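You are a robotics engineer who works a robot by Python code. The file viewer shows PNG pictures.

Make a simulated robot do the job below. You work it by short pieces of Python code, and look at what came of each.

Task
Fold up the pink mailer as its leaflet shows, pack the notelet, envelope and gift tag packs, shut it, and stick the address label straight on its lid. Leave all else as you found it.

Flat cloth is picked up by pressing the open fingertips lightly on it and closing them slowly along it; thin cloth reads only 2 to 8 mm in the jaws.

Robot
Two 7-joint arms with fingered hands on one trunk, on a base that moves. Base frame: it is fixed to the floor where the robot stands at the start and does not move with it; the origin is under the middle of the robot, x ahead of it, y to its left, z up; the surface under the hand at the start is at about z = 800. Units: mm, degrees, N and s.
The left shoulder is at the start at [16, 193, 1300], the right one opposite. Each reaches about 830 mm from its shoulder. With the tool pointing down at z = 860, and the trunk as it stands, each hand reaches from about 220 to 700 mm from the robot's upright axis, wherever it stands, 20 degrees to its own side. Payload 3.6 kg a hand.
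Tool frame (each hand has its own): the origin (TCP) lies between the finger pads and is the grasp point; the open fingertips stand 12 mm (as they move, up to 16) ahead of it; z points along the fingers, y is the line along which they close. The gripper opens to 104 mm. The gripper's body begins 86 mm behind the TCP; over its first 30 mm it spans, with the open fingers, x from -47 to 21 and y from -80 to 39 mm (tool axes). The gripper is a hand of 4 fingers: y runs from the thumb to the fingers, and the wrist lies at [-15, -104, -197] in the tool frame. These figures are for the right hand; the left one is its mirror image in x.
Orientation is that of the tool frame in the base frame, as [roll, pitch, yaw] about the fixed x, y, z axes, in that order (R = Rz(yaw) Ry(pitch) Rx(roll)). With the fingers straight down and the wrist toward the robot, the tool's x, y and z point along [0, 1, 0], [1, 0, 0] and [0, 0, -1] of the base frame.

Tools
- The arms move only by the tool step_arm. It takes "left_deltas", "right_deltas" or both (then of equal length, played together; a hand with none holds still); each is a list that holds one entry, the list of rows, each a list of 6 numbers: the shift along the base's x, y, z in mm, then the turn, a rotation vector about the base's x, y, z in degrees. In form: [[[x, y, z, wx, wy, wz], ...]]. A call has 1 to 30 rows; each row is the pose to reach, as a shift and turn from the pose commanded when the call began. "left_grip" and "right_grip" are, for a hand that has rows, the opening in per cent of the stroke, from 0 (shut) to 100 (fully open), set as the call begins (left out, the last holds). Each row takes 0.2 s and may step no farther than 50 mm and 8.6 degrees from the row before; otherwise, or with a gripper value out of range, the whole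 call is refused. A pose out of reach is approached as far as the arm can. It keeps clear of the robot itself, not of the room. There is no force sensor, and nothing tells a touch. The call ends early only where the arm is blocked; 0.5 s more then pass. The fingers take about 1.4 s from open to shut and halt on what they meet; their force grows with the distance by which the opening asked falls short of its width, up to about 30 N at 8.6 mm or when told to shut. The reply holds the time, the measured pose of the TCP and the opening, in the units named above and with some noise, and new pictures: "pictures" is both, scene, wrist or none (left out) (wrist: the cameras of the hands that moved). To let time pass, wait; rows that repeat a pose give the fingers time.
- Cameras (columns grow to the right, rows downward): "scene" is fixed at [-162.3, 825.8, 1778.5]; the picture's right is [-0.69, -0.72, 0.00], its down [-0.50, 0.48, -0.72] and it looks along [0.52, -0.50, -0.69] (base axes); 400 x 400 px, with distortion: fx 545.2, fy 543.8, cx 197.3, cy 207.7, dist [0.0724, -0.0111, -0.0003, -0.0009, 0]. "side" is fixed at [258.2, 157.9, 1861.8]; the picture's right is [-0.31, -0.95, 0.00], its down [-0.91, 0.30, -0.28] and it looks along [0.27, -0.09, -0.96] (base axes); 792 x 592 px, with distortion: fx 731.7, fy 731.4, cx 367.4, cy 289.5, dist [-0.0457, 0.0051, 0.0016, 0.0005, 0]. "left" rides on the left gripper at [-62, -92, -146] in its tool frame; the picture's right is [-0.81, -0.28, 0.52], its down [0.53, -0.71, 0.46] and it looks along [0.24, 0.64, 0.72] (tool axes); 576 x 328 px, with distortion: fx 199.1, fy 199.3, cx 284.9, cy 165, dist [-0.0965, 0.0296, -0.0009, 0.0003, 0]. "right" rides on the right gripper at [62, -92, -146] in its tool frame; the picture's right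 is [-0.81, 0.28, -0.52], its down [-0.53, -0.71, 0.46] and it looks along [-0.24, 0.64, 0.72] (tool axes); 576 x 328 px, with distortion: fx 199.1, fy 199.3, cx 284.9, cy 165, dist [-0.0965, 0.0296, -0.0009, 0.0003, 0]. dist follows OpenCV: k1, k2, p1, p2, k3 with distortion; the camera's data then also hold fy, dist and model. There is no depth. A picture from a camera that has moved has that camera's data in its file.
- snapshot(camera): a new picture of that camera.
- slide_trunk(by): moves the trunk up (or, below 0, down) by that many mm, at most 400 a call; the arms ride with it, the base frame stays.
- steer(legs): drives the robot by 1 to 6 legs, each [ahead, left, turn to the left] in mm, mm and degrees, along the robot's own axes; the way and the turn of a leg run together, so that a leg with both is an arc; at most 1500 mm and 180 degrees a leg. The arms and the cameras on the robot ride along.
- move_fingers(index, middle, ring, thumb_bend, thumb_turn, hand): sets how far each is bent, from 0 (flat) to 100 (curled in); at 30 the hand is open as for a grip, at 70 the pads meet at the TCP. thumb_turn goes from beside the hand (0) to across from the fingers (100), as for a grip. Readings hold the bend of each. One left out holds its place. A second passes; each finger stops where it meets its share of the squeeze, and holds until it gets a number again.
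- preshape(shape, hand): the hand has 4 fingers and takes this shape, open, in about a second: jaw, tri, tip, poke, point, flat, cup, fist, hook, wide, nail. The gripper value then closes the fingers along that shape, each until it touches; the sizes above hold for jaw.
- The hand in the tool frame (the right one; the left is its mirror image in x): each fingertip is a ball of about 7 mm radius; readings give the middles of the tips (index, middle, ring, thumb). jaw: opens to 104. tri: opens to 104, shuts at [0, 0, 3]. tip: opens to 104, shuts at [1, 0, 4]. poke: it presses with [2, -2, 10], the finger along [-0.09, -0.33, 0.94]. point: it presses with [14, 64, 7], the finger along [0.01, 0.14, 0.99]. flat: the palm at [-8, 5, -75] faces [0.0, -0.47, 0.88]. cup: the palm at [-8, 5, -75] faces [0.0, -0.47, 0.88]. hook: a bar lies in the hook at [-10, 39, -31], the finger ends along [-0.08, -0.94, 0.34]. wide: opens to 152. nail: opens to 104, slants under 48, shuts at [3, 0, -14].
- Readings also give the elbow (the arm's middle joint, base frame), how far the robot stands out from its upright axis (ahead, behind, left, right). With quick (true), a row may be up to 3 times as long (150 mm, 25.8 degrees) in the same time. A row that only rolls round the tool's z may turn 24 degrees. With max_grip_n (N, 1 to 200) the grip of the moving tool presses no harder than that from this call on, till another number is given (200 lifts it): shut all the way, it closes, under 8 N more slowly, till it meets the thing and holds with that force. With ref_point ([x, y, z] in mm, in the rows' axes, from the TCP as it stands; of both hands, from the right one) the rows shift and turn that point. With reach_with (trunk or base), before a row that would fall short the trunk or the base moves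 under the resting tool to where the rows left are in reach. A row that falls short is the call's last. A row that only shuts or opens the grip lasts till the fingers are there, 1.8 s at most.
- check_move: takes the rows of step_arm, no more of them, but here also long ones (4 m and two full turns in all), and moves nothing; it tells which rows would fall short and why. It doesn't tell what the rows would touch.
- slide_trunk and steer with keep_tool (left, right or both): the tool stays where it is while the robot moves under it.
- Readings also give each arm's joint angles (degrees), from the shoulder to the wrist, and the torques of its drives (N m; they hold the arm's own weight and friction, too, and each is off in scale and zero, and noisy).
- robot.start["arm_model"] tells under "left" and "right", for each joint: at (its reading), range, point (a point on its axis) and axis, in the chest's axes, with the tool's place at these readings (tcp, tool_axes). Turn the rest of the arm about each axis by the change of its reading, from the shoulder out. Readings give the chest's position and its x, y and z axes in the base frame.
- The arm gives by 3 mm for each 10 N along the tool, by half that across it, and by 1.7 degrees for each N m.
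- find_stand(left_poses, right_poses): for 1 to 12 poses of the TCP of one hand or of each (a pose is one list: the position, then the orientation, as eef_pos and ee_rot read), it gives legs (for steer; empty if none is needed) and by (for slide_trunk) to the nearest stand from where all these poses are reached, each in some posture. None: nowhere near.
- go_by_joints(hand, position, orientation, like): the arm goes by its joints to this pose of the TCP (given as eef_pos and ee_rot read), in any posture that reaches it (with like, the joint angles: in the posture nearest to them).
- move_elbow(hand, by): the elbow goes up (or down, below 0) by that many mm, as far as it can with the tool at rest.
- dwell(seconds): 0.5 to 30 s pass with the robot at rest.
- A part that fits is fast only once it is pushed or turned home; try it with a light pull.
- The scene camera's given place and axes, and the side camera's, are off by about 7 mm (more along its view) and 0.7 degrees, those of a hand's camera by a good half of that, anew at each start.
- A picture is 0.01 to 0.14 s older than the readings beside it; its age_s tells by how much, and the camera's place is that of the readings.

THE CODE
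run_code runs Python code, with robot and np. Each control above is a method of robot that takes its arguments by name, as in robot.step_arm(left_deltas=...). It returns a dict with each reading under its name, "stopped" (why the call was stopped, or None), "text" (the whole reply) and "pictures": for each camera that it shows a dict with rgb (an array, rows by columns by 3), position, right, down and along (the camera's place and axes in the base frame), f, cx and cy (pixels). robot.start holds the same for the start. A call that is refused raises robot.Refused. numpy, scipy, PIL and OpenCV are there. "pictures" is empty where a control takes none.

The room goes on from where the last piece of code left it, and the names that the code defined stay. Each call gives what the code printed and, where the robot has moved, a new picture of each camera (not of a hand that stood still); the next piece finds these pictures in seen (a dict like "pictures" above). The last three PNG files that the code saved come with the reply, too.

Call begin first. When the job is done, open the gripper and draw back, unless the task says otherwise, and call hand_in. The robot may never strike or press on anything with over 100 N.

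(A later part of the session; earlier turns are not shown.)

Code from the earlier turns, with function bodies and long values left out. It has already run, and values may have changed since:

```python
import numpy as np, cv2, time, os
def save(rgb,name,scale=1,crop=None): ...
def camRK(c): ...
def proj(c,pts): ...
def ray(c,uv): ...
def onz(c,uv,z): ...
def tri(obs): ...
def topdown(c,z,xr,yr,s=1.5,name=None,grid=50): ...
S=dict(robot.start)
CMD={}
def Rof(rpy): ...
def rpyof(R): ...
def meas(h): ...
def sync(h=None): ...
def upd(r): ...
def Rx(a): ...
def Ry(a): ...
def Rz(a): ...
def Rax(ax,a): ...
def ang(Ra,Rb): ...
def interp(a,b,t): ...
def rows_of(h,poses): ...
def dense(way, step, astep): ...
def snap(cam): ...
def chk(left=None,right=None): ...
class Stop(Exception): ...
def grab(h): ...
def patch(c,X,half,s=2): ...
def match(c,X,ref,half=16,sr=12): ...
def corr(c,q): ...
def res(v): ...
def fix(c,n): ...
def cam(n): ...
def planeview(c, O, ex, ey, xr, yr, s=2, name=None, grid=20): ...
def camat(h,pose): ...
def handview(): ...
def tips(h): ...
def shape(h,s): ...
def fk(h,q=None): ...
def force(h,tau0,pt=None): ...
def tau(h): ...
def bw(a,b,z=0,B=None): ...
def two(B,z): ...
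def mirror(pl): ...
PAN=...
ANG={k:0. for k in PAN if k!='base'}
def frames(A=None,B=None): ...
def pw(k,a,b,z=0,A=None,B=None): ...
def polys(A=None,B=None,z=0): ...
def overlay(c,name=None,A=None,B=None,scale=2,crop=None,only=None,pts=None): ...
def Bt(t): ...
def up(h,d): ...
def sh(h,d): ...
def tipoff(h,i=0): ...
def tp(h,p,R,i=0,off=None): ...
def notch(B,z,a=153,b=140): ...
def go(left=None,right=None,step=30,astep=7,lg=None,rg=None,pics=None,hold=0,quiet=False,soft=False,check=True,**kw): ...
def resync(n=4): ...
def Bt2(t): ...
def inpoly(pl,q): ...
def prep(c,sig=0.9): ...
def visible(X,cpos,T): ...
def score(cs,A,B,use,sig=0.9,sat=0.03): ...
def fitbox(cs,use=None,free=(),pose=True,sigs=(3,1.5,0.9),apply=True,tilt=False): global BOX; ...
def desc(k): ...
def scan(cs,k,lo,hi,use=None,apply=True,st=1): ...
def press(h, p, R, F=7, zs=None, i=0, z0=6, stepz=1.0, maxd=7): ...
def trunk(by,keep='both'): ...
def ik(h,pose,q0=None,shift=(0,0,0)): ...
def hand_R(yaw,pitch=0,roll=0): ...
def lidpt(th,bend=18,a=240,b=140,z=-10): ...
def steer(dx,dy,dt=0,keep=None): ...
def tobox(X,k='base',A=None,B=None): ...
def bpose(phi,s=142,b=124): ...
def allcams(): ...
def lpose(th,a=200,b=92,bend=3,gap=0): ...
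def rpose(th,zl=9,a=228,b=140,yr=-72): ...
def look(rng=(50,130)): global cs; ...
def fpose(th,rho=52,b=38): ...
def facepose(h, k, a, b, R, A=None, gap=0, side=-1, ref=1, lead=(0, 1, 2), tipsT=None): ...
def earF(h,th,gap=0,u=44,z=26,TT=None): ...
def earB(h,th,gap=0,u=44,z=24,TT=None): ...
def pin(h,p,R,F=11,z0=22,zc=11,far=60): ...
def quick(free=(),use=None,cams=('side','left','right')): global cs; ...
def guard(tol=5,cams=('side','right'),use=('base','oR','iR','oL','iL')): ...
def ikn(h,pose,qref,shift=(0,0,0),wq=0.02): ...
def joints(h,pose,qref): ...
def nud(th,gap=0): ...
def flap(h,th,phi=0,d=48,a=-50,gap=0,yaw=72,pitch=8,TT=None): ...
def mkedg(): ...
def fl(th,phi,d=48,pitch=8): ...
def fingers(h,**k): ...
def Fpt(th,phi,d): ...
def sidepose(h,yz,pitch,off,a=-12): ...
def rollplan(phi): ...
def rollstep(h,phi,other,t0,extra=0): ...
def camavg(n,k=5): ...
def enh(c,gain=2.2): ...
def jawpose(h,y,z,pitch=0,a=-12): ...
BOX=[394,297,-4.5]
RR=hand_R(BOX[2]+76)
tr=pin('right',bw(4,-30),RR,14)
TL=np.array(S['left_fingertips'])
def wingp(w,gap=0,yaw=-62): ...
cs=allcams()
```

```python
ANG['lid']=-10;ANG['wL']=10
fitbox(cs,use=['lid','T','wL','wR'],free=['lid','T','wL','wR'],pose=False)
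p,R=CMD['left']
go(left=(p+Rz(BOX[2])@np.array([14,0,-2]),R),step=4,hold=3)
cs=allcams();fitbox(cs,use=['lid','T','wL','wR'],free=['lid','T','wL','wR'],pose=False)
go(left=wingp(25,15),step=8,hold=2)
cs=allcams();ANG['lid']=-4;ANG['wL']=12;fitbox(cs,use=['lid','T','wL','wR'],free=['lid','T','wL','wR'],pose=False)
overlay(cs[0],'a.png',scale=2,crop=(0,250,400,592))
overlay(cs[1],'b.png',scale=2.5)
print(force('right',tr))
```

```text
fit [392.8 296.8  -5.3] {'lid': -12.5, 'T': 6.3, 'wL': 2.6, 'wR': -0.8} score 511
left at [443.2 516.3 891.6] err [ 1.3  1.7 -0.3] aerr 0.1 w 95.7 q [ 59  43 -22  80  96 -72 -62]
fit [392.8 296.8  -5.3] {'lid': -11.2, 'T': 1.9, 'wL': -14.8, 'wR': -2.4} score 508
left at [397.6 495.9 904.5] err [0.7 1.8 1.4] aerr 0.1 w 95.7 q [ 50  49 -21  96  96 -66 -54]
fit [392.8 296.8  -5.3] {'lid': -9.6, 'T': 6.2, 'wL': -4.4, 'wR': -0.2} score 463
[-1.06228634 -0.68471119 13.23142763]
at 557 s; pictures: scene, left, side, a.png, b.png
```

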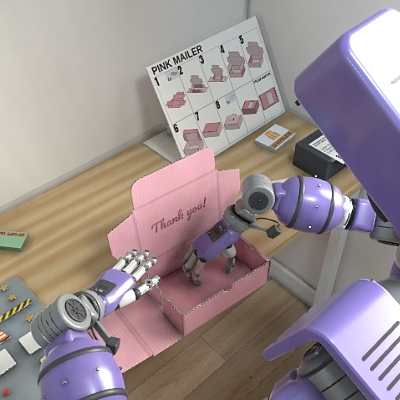

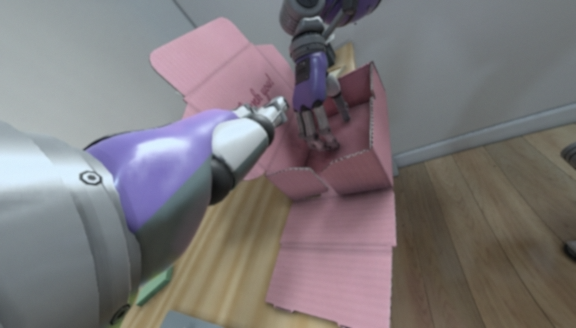

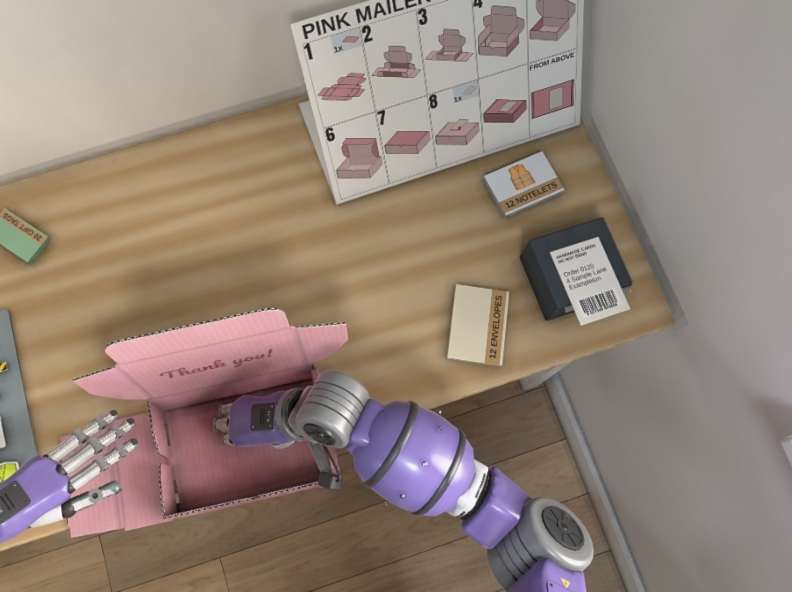

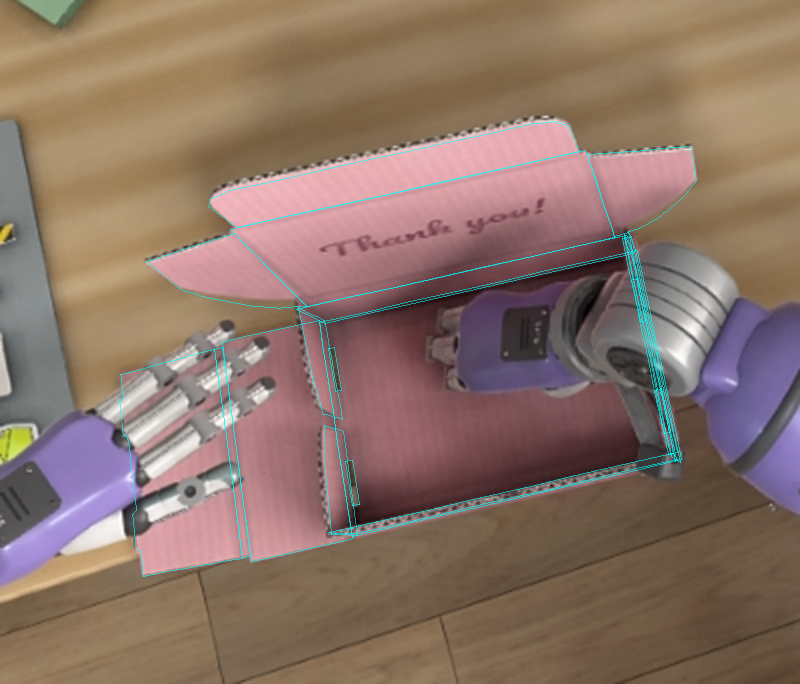

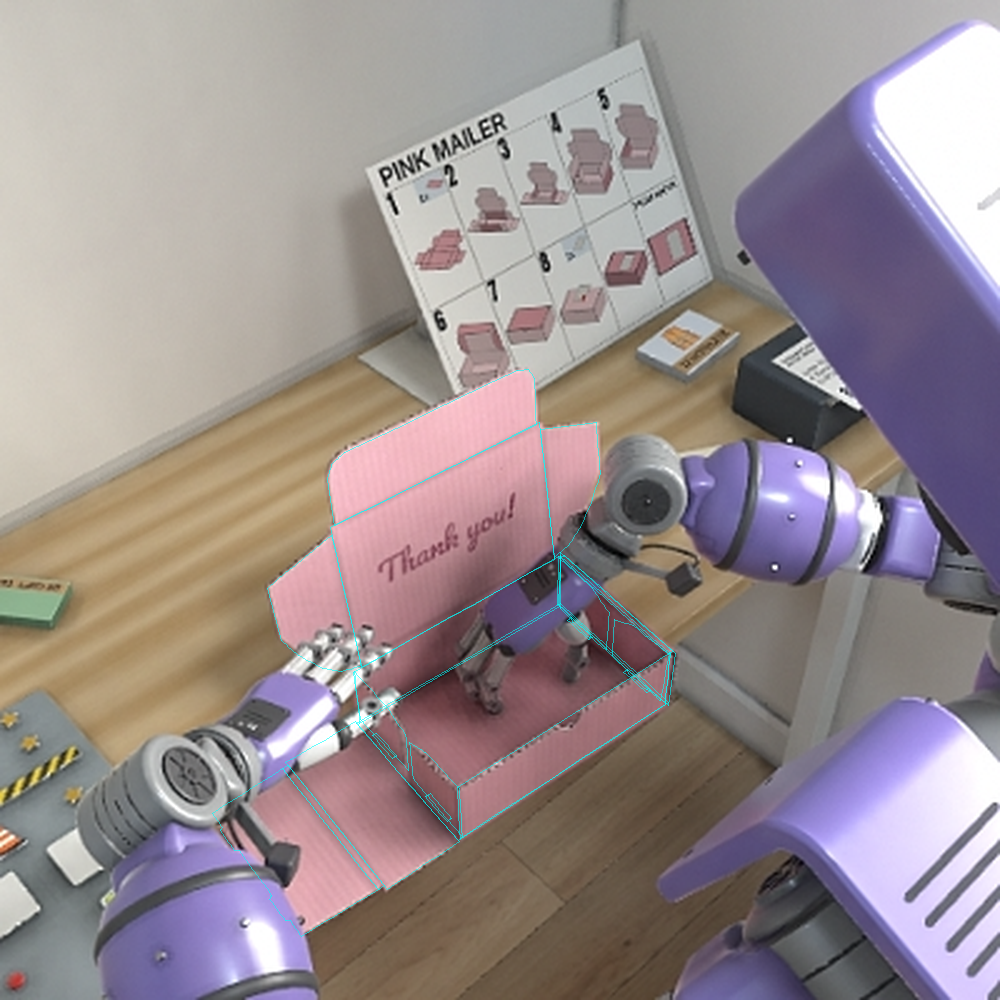

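```python
ANG.update(lid=-8.5,T=1,wL=0,wR=0)
go(left=(CMD['left'][0]+[-110,30,0],CMD['left'][1]),step=20)
cs=allcams()
topdown(cs[0],800.3,(280,520),(360,680),3,'a.png',grid=20)
topdown(cs[2],800.3,(280,520),(360,680),3,'b.png',grid=20)
print(PAN['oL'][3],PAN['iL'][3]);print(TL)
```

```text
left at [287.  523.4 903.8] err [ 0.1 -0.7  0.7] aerr 0.1 w 95.7 q [ 16  65   0 116 107 -56 -58]
[(-78, 118), (78, 118), (78, 189.5), (-78, 189.5)] [(-74, 195.5), (74, 195.5), (71, 265), (54, 265), (52, 268), (28, 268), (26, 265), (-26, 265), (-28, 268), (-52, 268), (-54, 265), (-71, 265)]
[[-11.9  95.9 -24.9]
 [ 11.5 105.8 -19.9]
 [ 32.   98.4 -24.1]
 [-40.7  56.1 -47. ]]
at 559 s; pictures: scene, left, side, a.png, b.png
```

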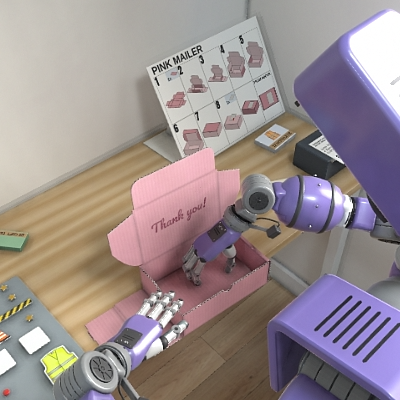

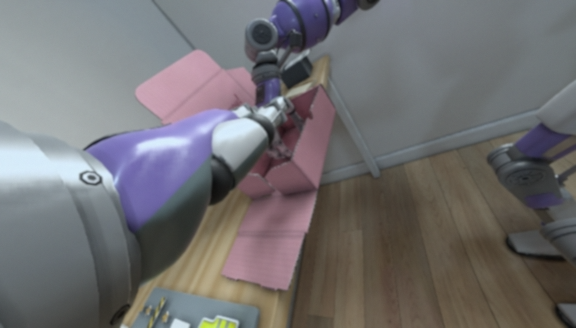

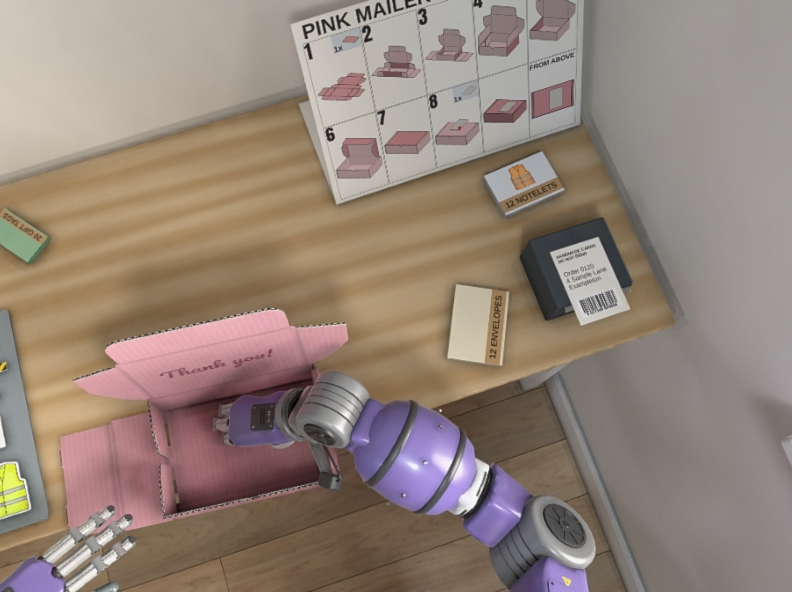

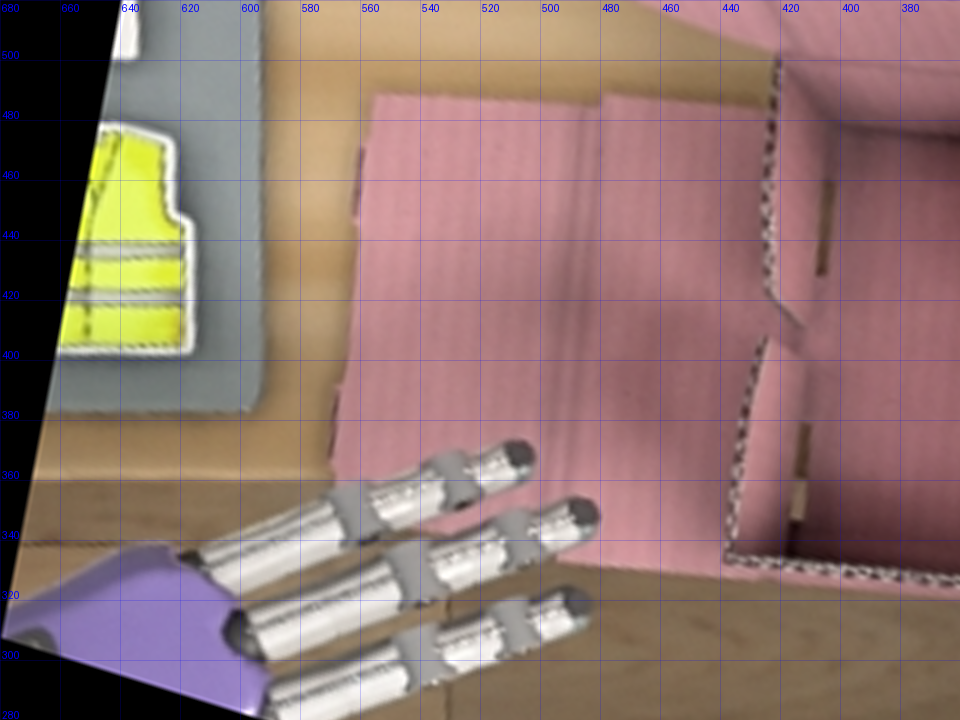

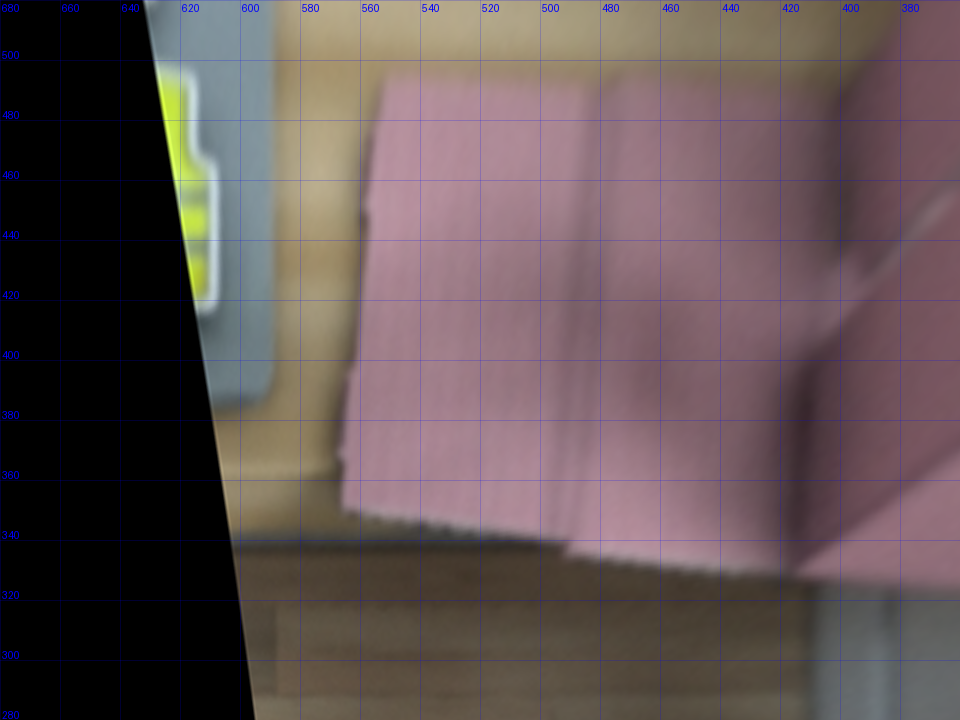

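```python
RA=hand_R(BOX[2]-45,18)
def rt(p,R=RA): return (np.array(p,float)-R@np.array(TL)[2],R)
print((np.array(TL)@RA.T-(RA@np.array(TL)[2])).round())
W=[rt([290,490,880]),rt([290,490,772]),rt([346,482,772])]
for w in W: print(w[0].round())
try: print(chk(left=W))
except Exception as e: print(e)
```

```text
[[-35. -26.  -0.]
 [-10. -20.  -2.]
 [  0.  -0.   0.]
 [-86. -10.   9.]]
[210. 536. 827.]
[210. 536. 719.]
[266. 528. 719.]
every row is in reach
left fingertips at the last pose, as now bent (base frame): [[311.0, 456.0, 773.0], [335.0, 462.0, 771.0], [346.0, 482.0, 773.0], [260.0, 472.0, 782.0]]
at 559 s; pictures: scene, side
```

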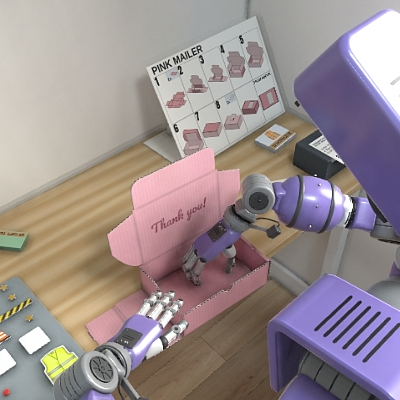

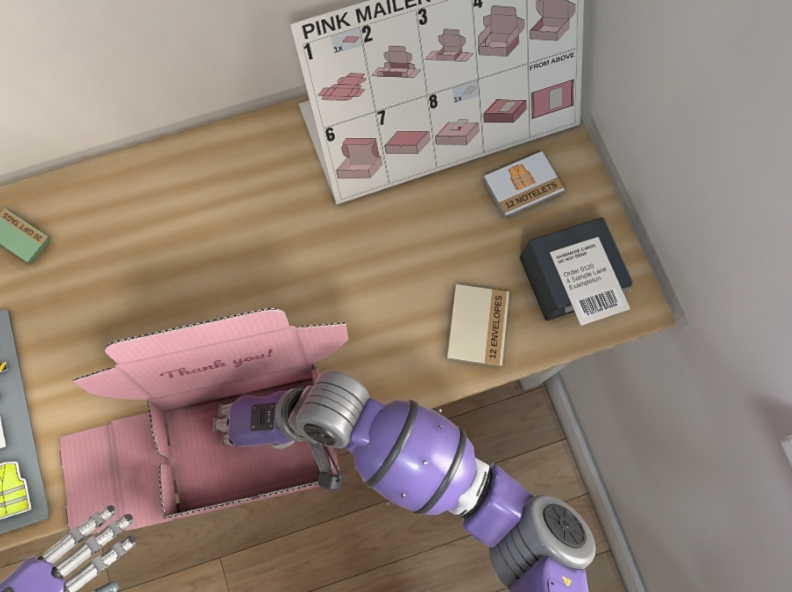

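```python
go(left=[rt([290,495,890]),rt([290,495,775])],step=25)
go(left=rt([346,490,775]),step=12)
tl=tau('left')
go(left=rt([346,490,812]),step=6,hold=1)
print(tobox(tips('left')).round(),force('left',tl).round(1),force('right',tr).round(1))
cs=allcams();ANG['oL']=18;scan(cs,'oL',0,40)
overlay(cs[0],'a.png',scale=2,crop=(0,250,400,592))
overlay(cs[1],'b.png',scale=2.5)
```

```text
left at [210.1 541.4 720.9] err [-0.3  0.6 -0.8] aerr 0.5 w 95.7 q [ -8  43   3 106  98 -40 -78]
left at [266.7 535.2 722.6] err [ 0.3 -0.6  0.9] aerr 0.1 w 95.7 q [  5  43  -3 100  93 -42 -72]
left at [267.6 536.2 758.8] err [1.2 0.4 0.1] aerr 0.1 w 95.7 q [  3  47  -1 107  92 -42 -64]
[[ -96.  159.    9.]
 [ -74.  167.    4.]
 [ -62.  189.   10.]
 [-148.  170.   17.]] [-3.7  2.3 -0.9] [-0.3 -0.3 12.4]
scan oL [(21.0, 329.6), (28.0, 327.5), (39.0, 321.1), (0.0, 152.6)]
at 565 s; pictures: scene, left, side, a.png, b.png
```

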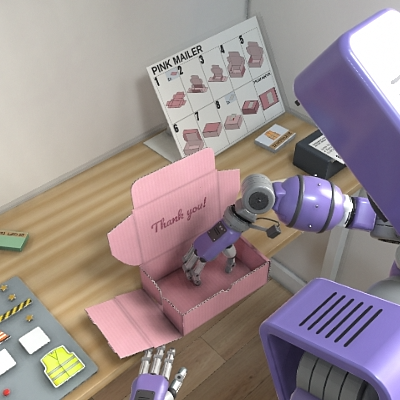

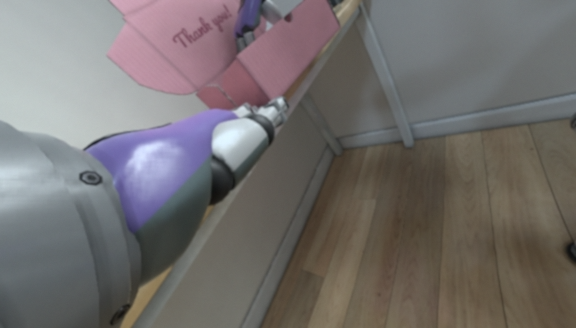

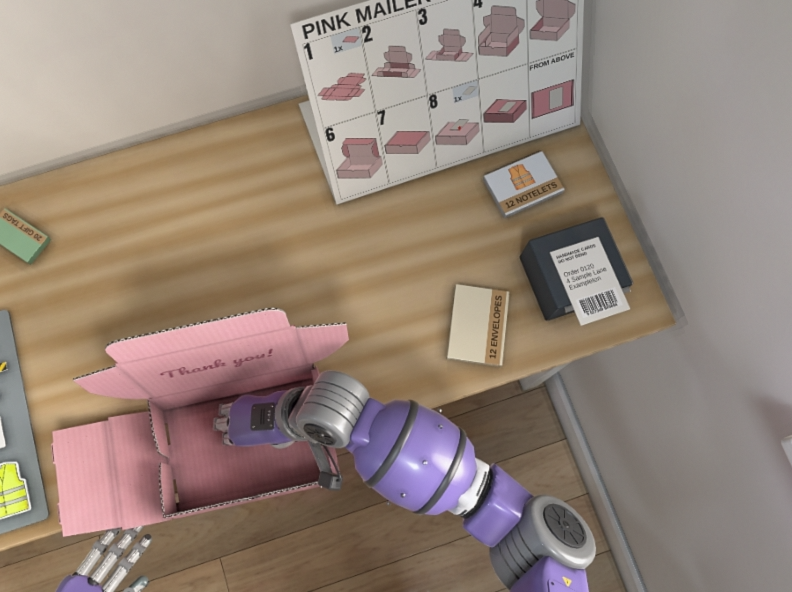

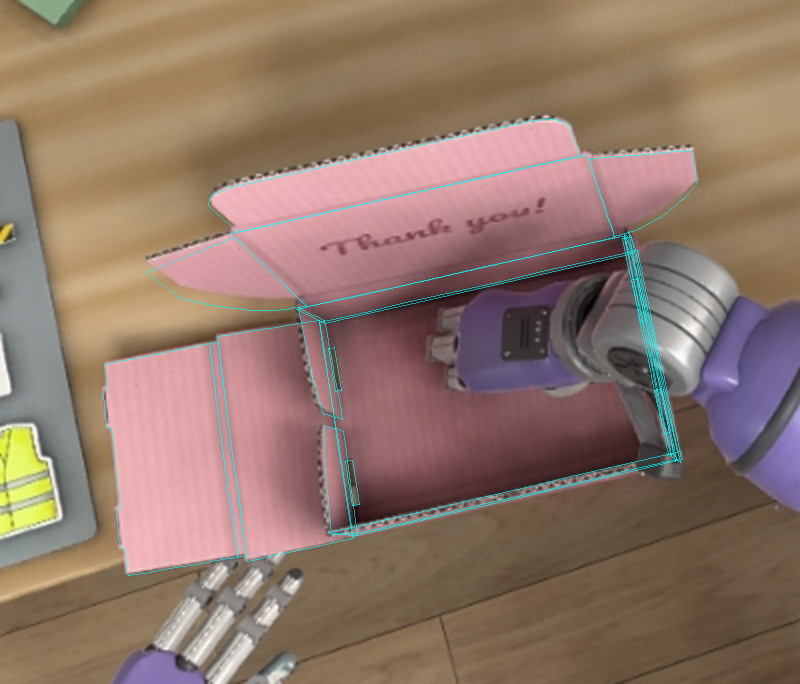

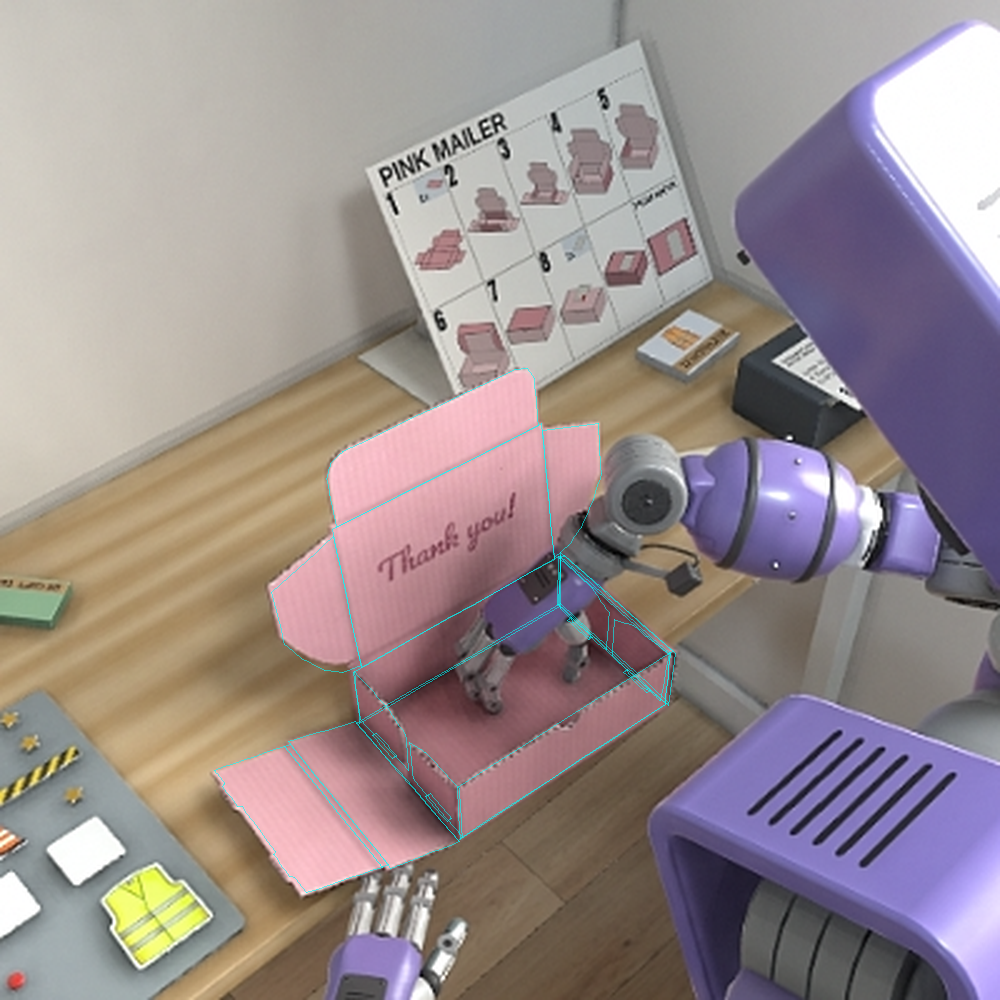

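```python
def fl0(th,a,b,yaw,pitch): return facepose('left','oL',a,b,hand_R(BOX[2]-yaw,pitch),{'oL':th},0,tipsT=TL)
W=[fl0(28,-72,175,45,18),fl0(35,-62,195,52,16),fl0(42,-55,220,62,12),flap('left',50,0,TT=TL)]
for w in W: print(tobox(w[0]+np.array(TL)@w[1].T).round().tolist())
go(left=W,step=8,astep=3)
print(force('right',tr).round(1))
go(left=[flap('left',t,0,TT=TL) for t in (57,64,70)],step=8,astep=3,hold=1)
cs=allcams();ANG['oL']=65;fitbox(cs,use=['base','oL','iL','F'],free=['oL','rL','iL'],pose=True,sigs=(3,1.5))
overlay(cs[0],'a.png',scale=2,crop=(0,250,400,592))
overlay(cs[1],'b.png',scale=2.5)
print(force('right',tr).round(1))
```

```text
[[-96.0, 166.0, 15.0], [-72.0, 175.0, 13.0], [-63.0, 195.0, 15.0], [-148.0, 177.0, 23.0]]
[[-87.0, 183.0, 34.0], [-62.0, 189.0, 32.0], [-51.0, 208.0, 34.0], [-137.0, 200.0, 44.0]]
[[-81.0, 200.0, 61.0], [-55.0, 202.0, 58.0], [-41.0, 218.0, 61.0], [-127.0, 225.0, 74.0]]
[[-75.0, 208.0, 93.0], [-50.0, 205.0, 89.0], [-33.0, 219.0, 92.0], [-116.0, 240.0, 109.0]]
left at [329.9 604.6 857.8] err [ 1.5  1.7 -0.3] aerr 0.1 w 0.0 q [ 39  57 -12  90 101 -79 -73]
[-0.1  0.  12.3]
left at [325.3 568.  882.6] err [0.2 1.3 0. ] aerr 0.2 w 0.0 q [ 40  57 -12  99 100 -78 -65]
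fit [393.6 297.3  -5.8] {'oL': 65.1, 'rL': 6.1, 'iL': 4.3} score 1213
[-0.1  0.  12.1]
at 571 s; pictures: scene, left, side, a.png, b.png
```

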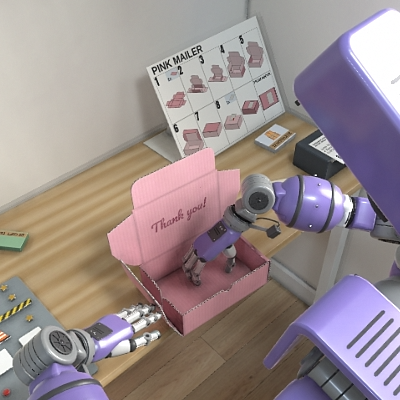

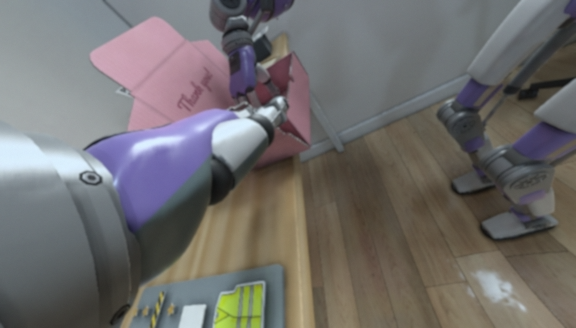

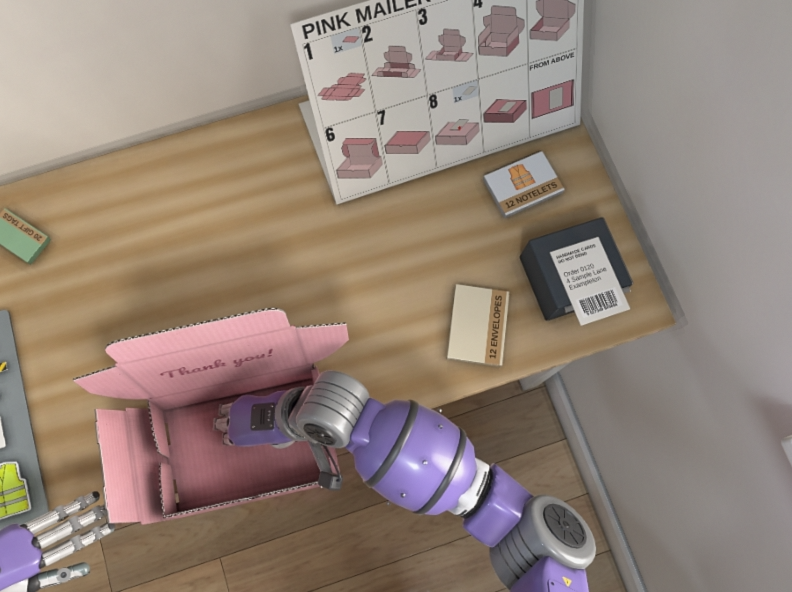

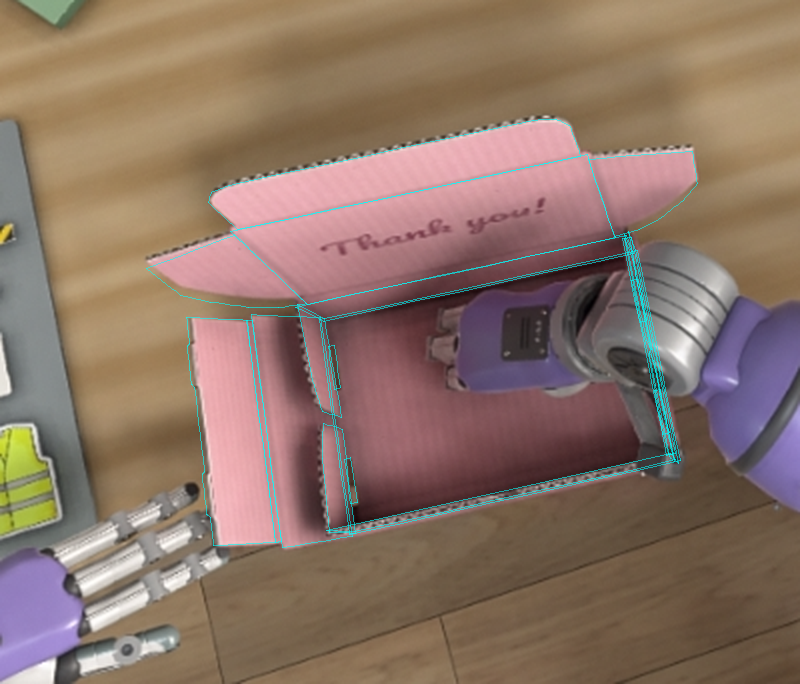

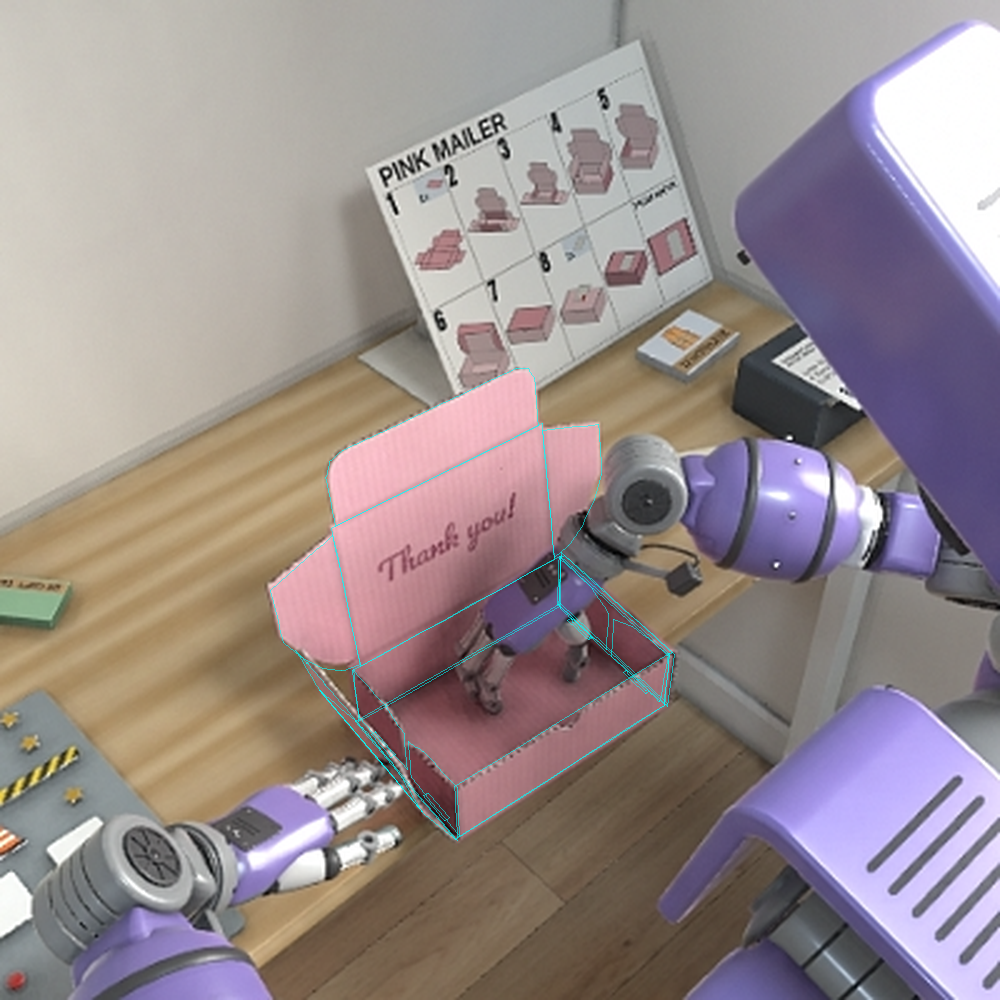

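```python
BOX=[393.2,297.0,-5.5]
W=[flap('left',70,3,a=-30,yaw=80,TT=TL),flap('left',75,5,a=-12,yaw=87,TT=TL),flap('left',82,8,a=-12,yaw=87,pitch=6,TT=TL),flap('left',88,10,a=-12,yaw=87,pitch=4,TT=TL),flap('left',90,20,a=-12,yaw=87,pitch=3,TT=TL),flap('left',90,35,a=-12,yaw=87,pitch=0,TT=TL)]
go(left=W,step=6,astep=3,hold=1)
cs=allcams();ANG.update(oL=88,rL=20,iL=20);fitbox(cs,use=['oL','iL'],free=['oL','rL','iL'],pose=False,sigs=(3,1.5))
overlay(cs[0],'a.png',scale=2,crop=(0,250,400,592))
overlay(cs[1],'b.png',scale=2.5)
print(force('right',tr).round(1))
```

```text
left at [382.2 500.4 903.5] err [-1.4  0.8 -0.1] aerr 0.2 w 0.0 q [ 66  42 -30  88  88 -93 -65]
fit [393.2 297.   -5.5] {'oL': 88.4, 'rL': 34.0, 'iL': 2.3} score 346
[-0.3 -0.4 12.6]
at 576 s; pictures: scene, left, side, a.png, b.png
```

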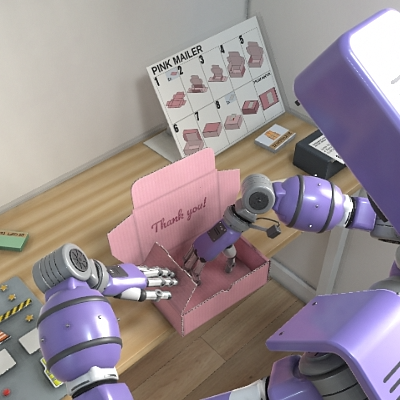

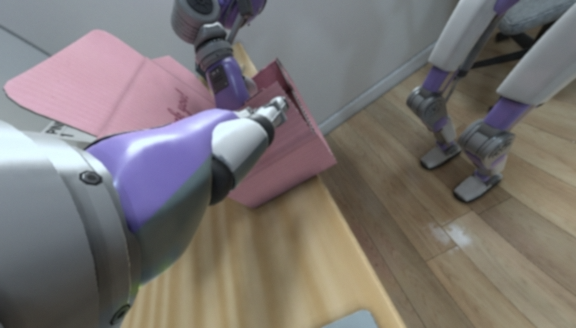

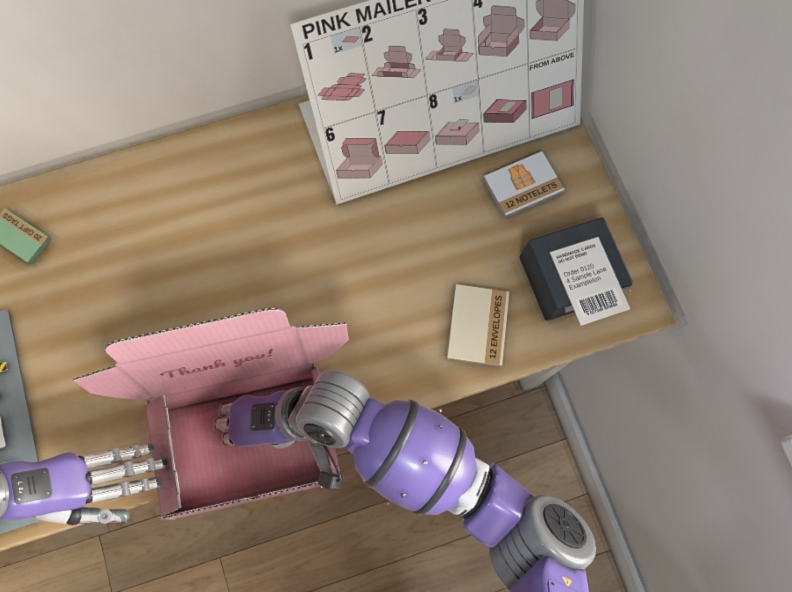

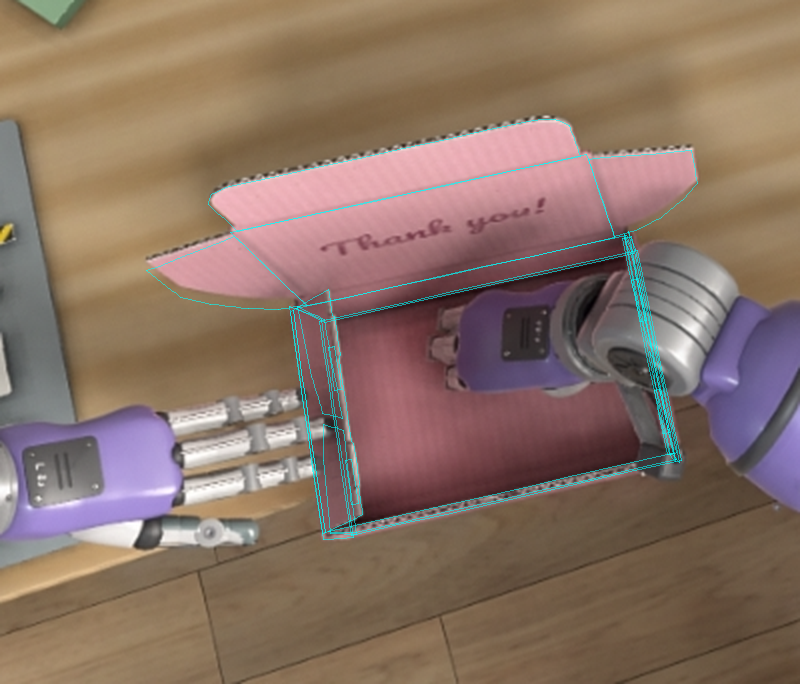

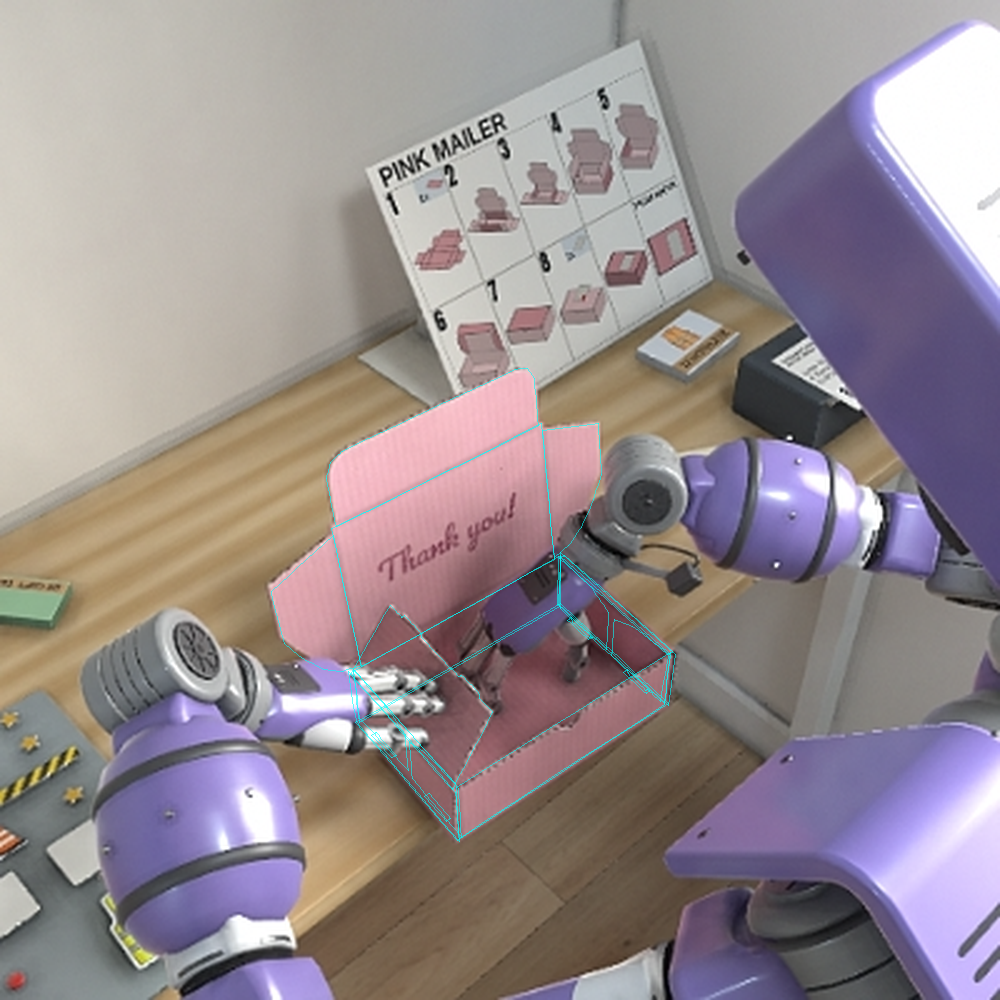

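```python
W=[flap('left',90,p,a=-12,yaw=87,pitch=q,TT=TL) for p,q in ((50,-2),(65,-4),(80,-6),(90,-7),(100,-8))]
for w in W: print(tobox(w[0]+np.array(TL)@w[1].T).round().tolist())
go(left=W[:3],step=6,astep=3)
print(force('right',tr).round(1))
go(left=W[3:],step=5,astep=3,hold=2)
cs=allcams();ANG.update(oL=88,rL=50,iL=50);fitbox(cs,use=['oL','iL'],free=['oL','rL','iL'],pose=False,sigs=(3,1.5))
overlay(cs[0],'a.png',scale=2,crop=(0,250,400,592))
overlay(cs[1],'b.png',scale=2.5)
print(force('right',tr).round(1))
```

```text
[[-36.0, 93.0, 118.0], [-12.0, 84.0, 113.0], [8.0, 93.0, 118.0], [-67.0, 130.0, 142.0]]
[[-36.0, 83.0, 109.0], [-12.0, 75.0, 103.0], [8.0, 83.0, 108.0], [-67.0, 120.0, 134.0]]
[[-36.0, 76.0, 98.0], [-12.0, 68.0, 92.0], [8.0, 76.0, 97.0], [-67.0, 112.0, 124.0]]
[[-36.0, 74.0, 89.0], [-12.0, 66.0, 83.0], [8.0, 74.0, 88.0], [-67.0, 109.0, 116.0]]
[[-36.0, 73.0, 81.0], [-12.0, 65.0, 74.0], [8.0, 72.0, 79.0], [-67.0, 107.0, 108.0]]
left at [380.8 474.2 888.4] err [-0.2  0.3  2.2] aerr 0.6 w 0.0 q [ 67  40 -36  92  82 -91 -59]
[ 0.1 -0.4 12.4]
left at [382.6 470.9 874. ] err [1.9 0.5 1.5] aerr 0.4 w 0.0 q [ 67  39 -37  91  79 -91 -59]
fit [393.2 297.   -5.5] {'oL': 88.4, 'rL': 67.0, 'iL': 29.2} score 310
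[-0.1 -0.1 13. ]
at 579 s; pictures: scene, left, side, a.png, b.png
```

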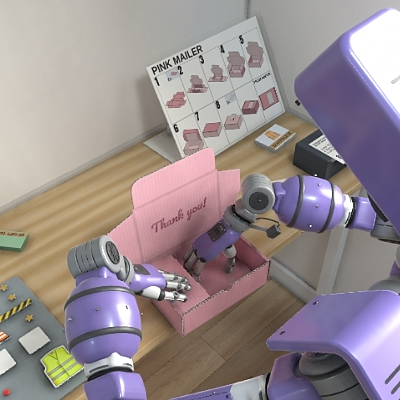

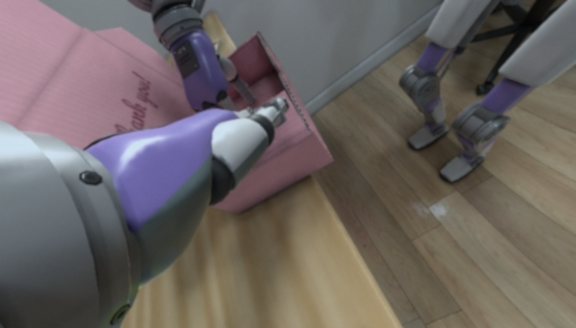

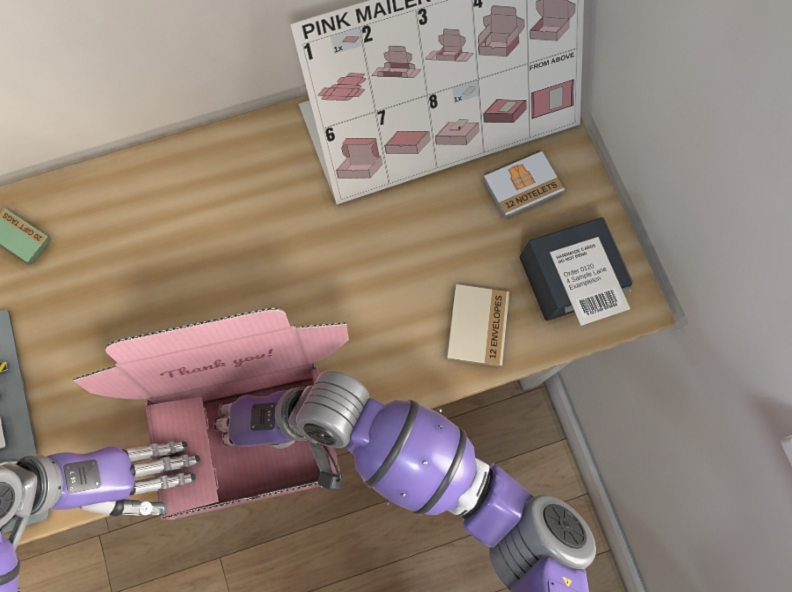

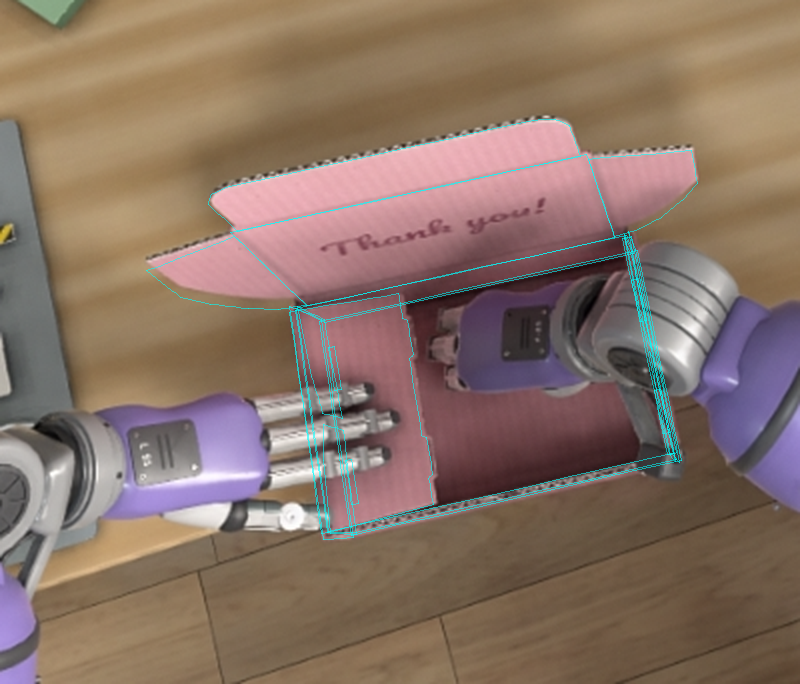

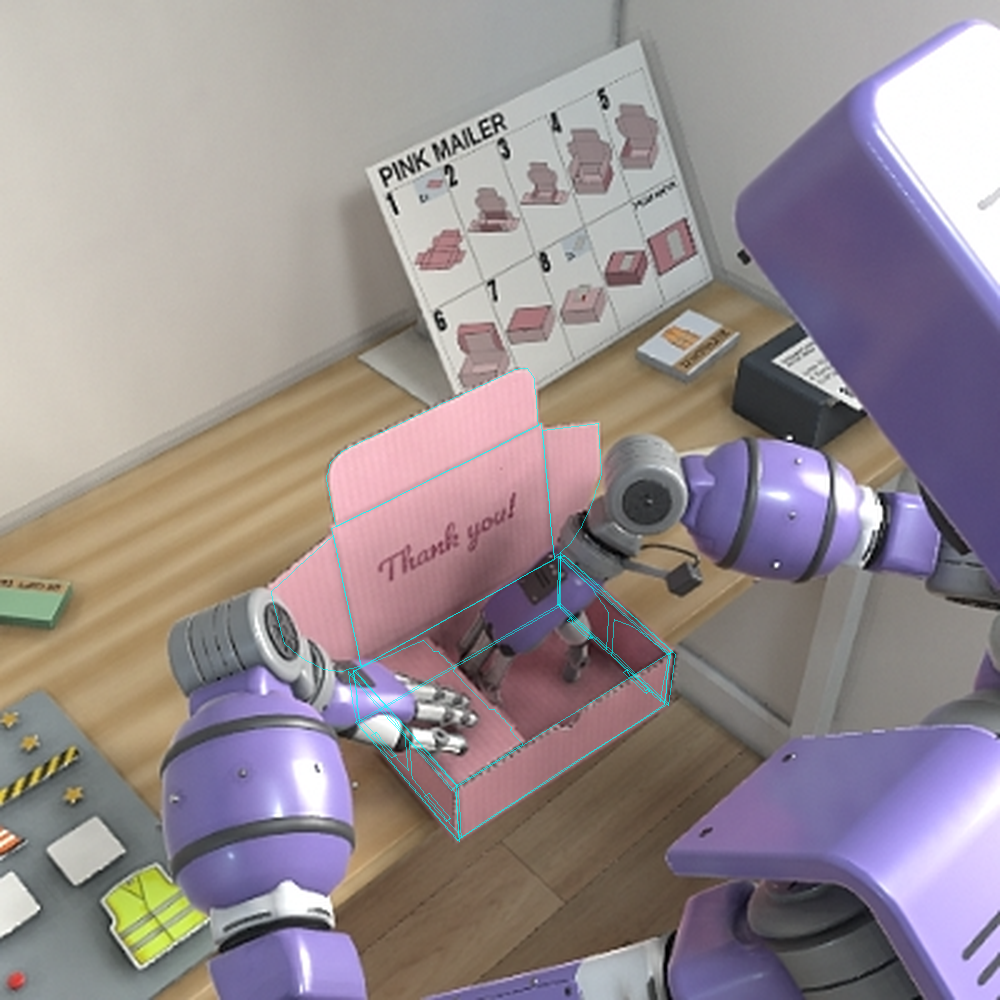

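```python
W=[flap('left',t,p,a=-12,yaw=87,pitch=q,gap=g,TT=TL) for t,p,q,g in ((90,80,-6,0),(88,65,-4,0),(80,55,0,0),(68,52,4,0),(62,48,8,30))]
go(left=W,step=8,astep=4,hold=1)
cs=allcams();ANG.update(oL=66,rL=35,iL=20);fitbox(cs,use=['oL','iL'],free=['oL','rL','iL'],pose=False,sigs=(3,1.5))
overlay(cs[0],'a.png',scale=2,crop=(0,250,400,592))
overlay(cs[1],'b.png',scale=2.5)
print(force('right',tr).round(1),tobox(meas('left')[0]),tobox(tips('left')).round())
```

```text
left at [391.8 571.5 896.7] err [ 1.1 -0.1  1.7] aerr 0.1 w 0.0 q [ 66  46 -25  73  97 -96 -81]
fit [393.2 297.   -5.5] {'oL': 63.4, 'rL': 58.5, 'iL': -4.7} score 444
[-0.3  0.1 12.9] [-27.70321374 273.1020724   93.4       ] [[-34. 181. 131.]
 [-12. 172. 128.]
 [ 10. 184. 127.]
 [-66. 222. 148.]]
at 583 s; pictures: scene, left, side, a.png, b.png
```

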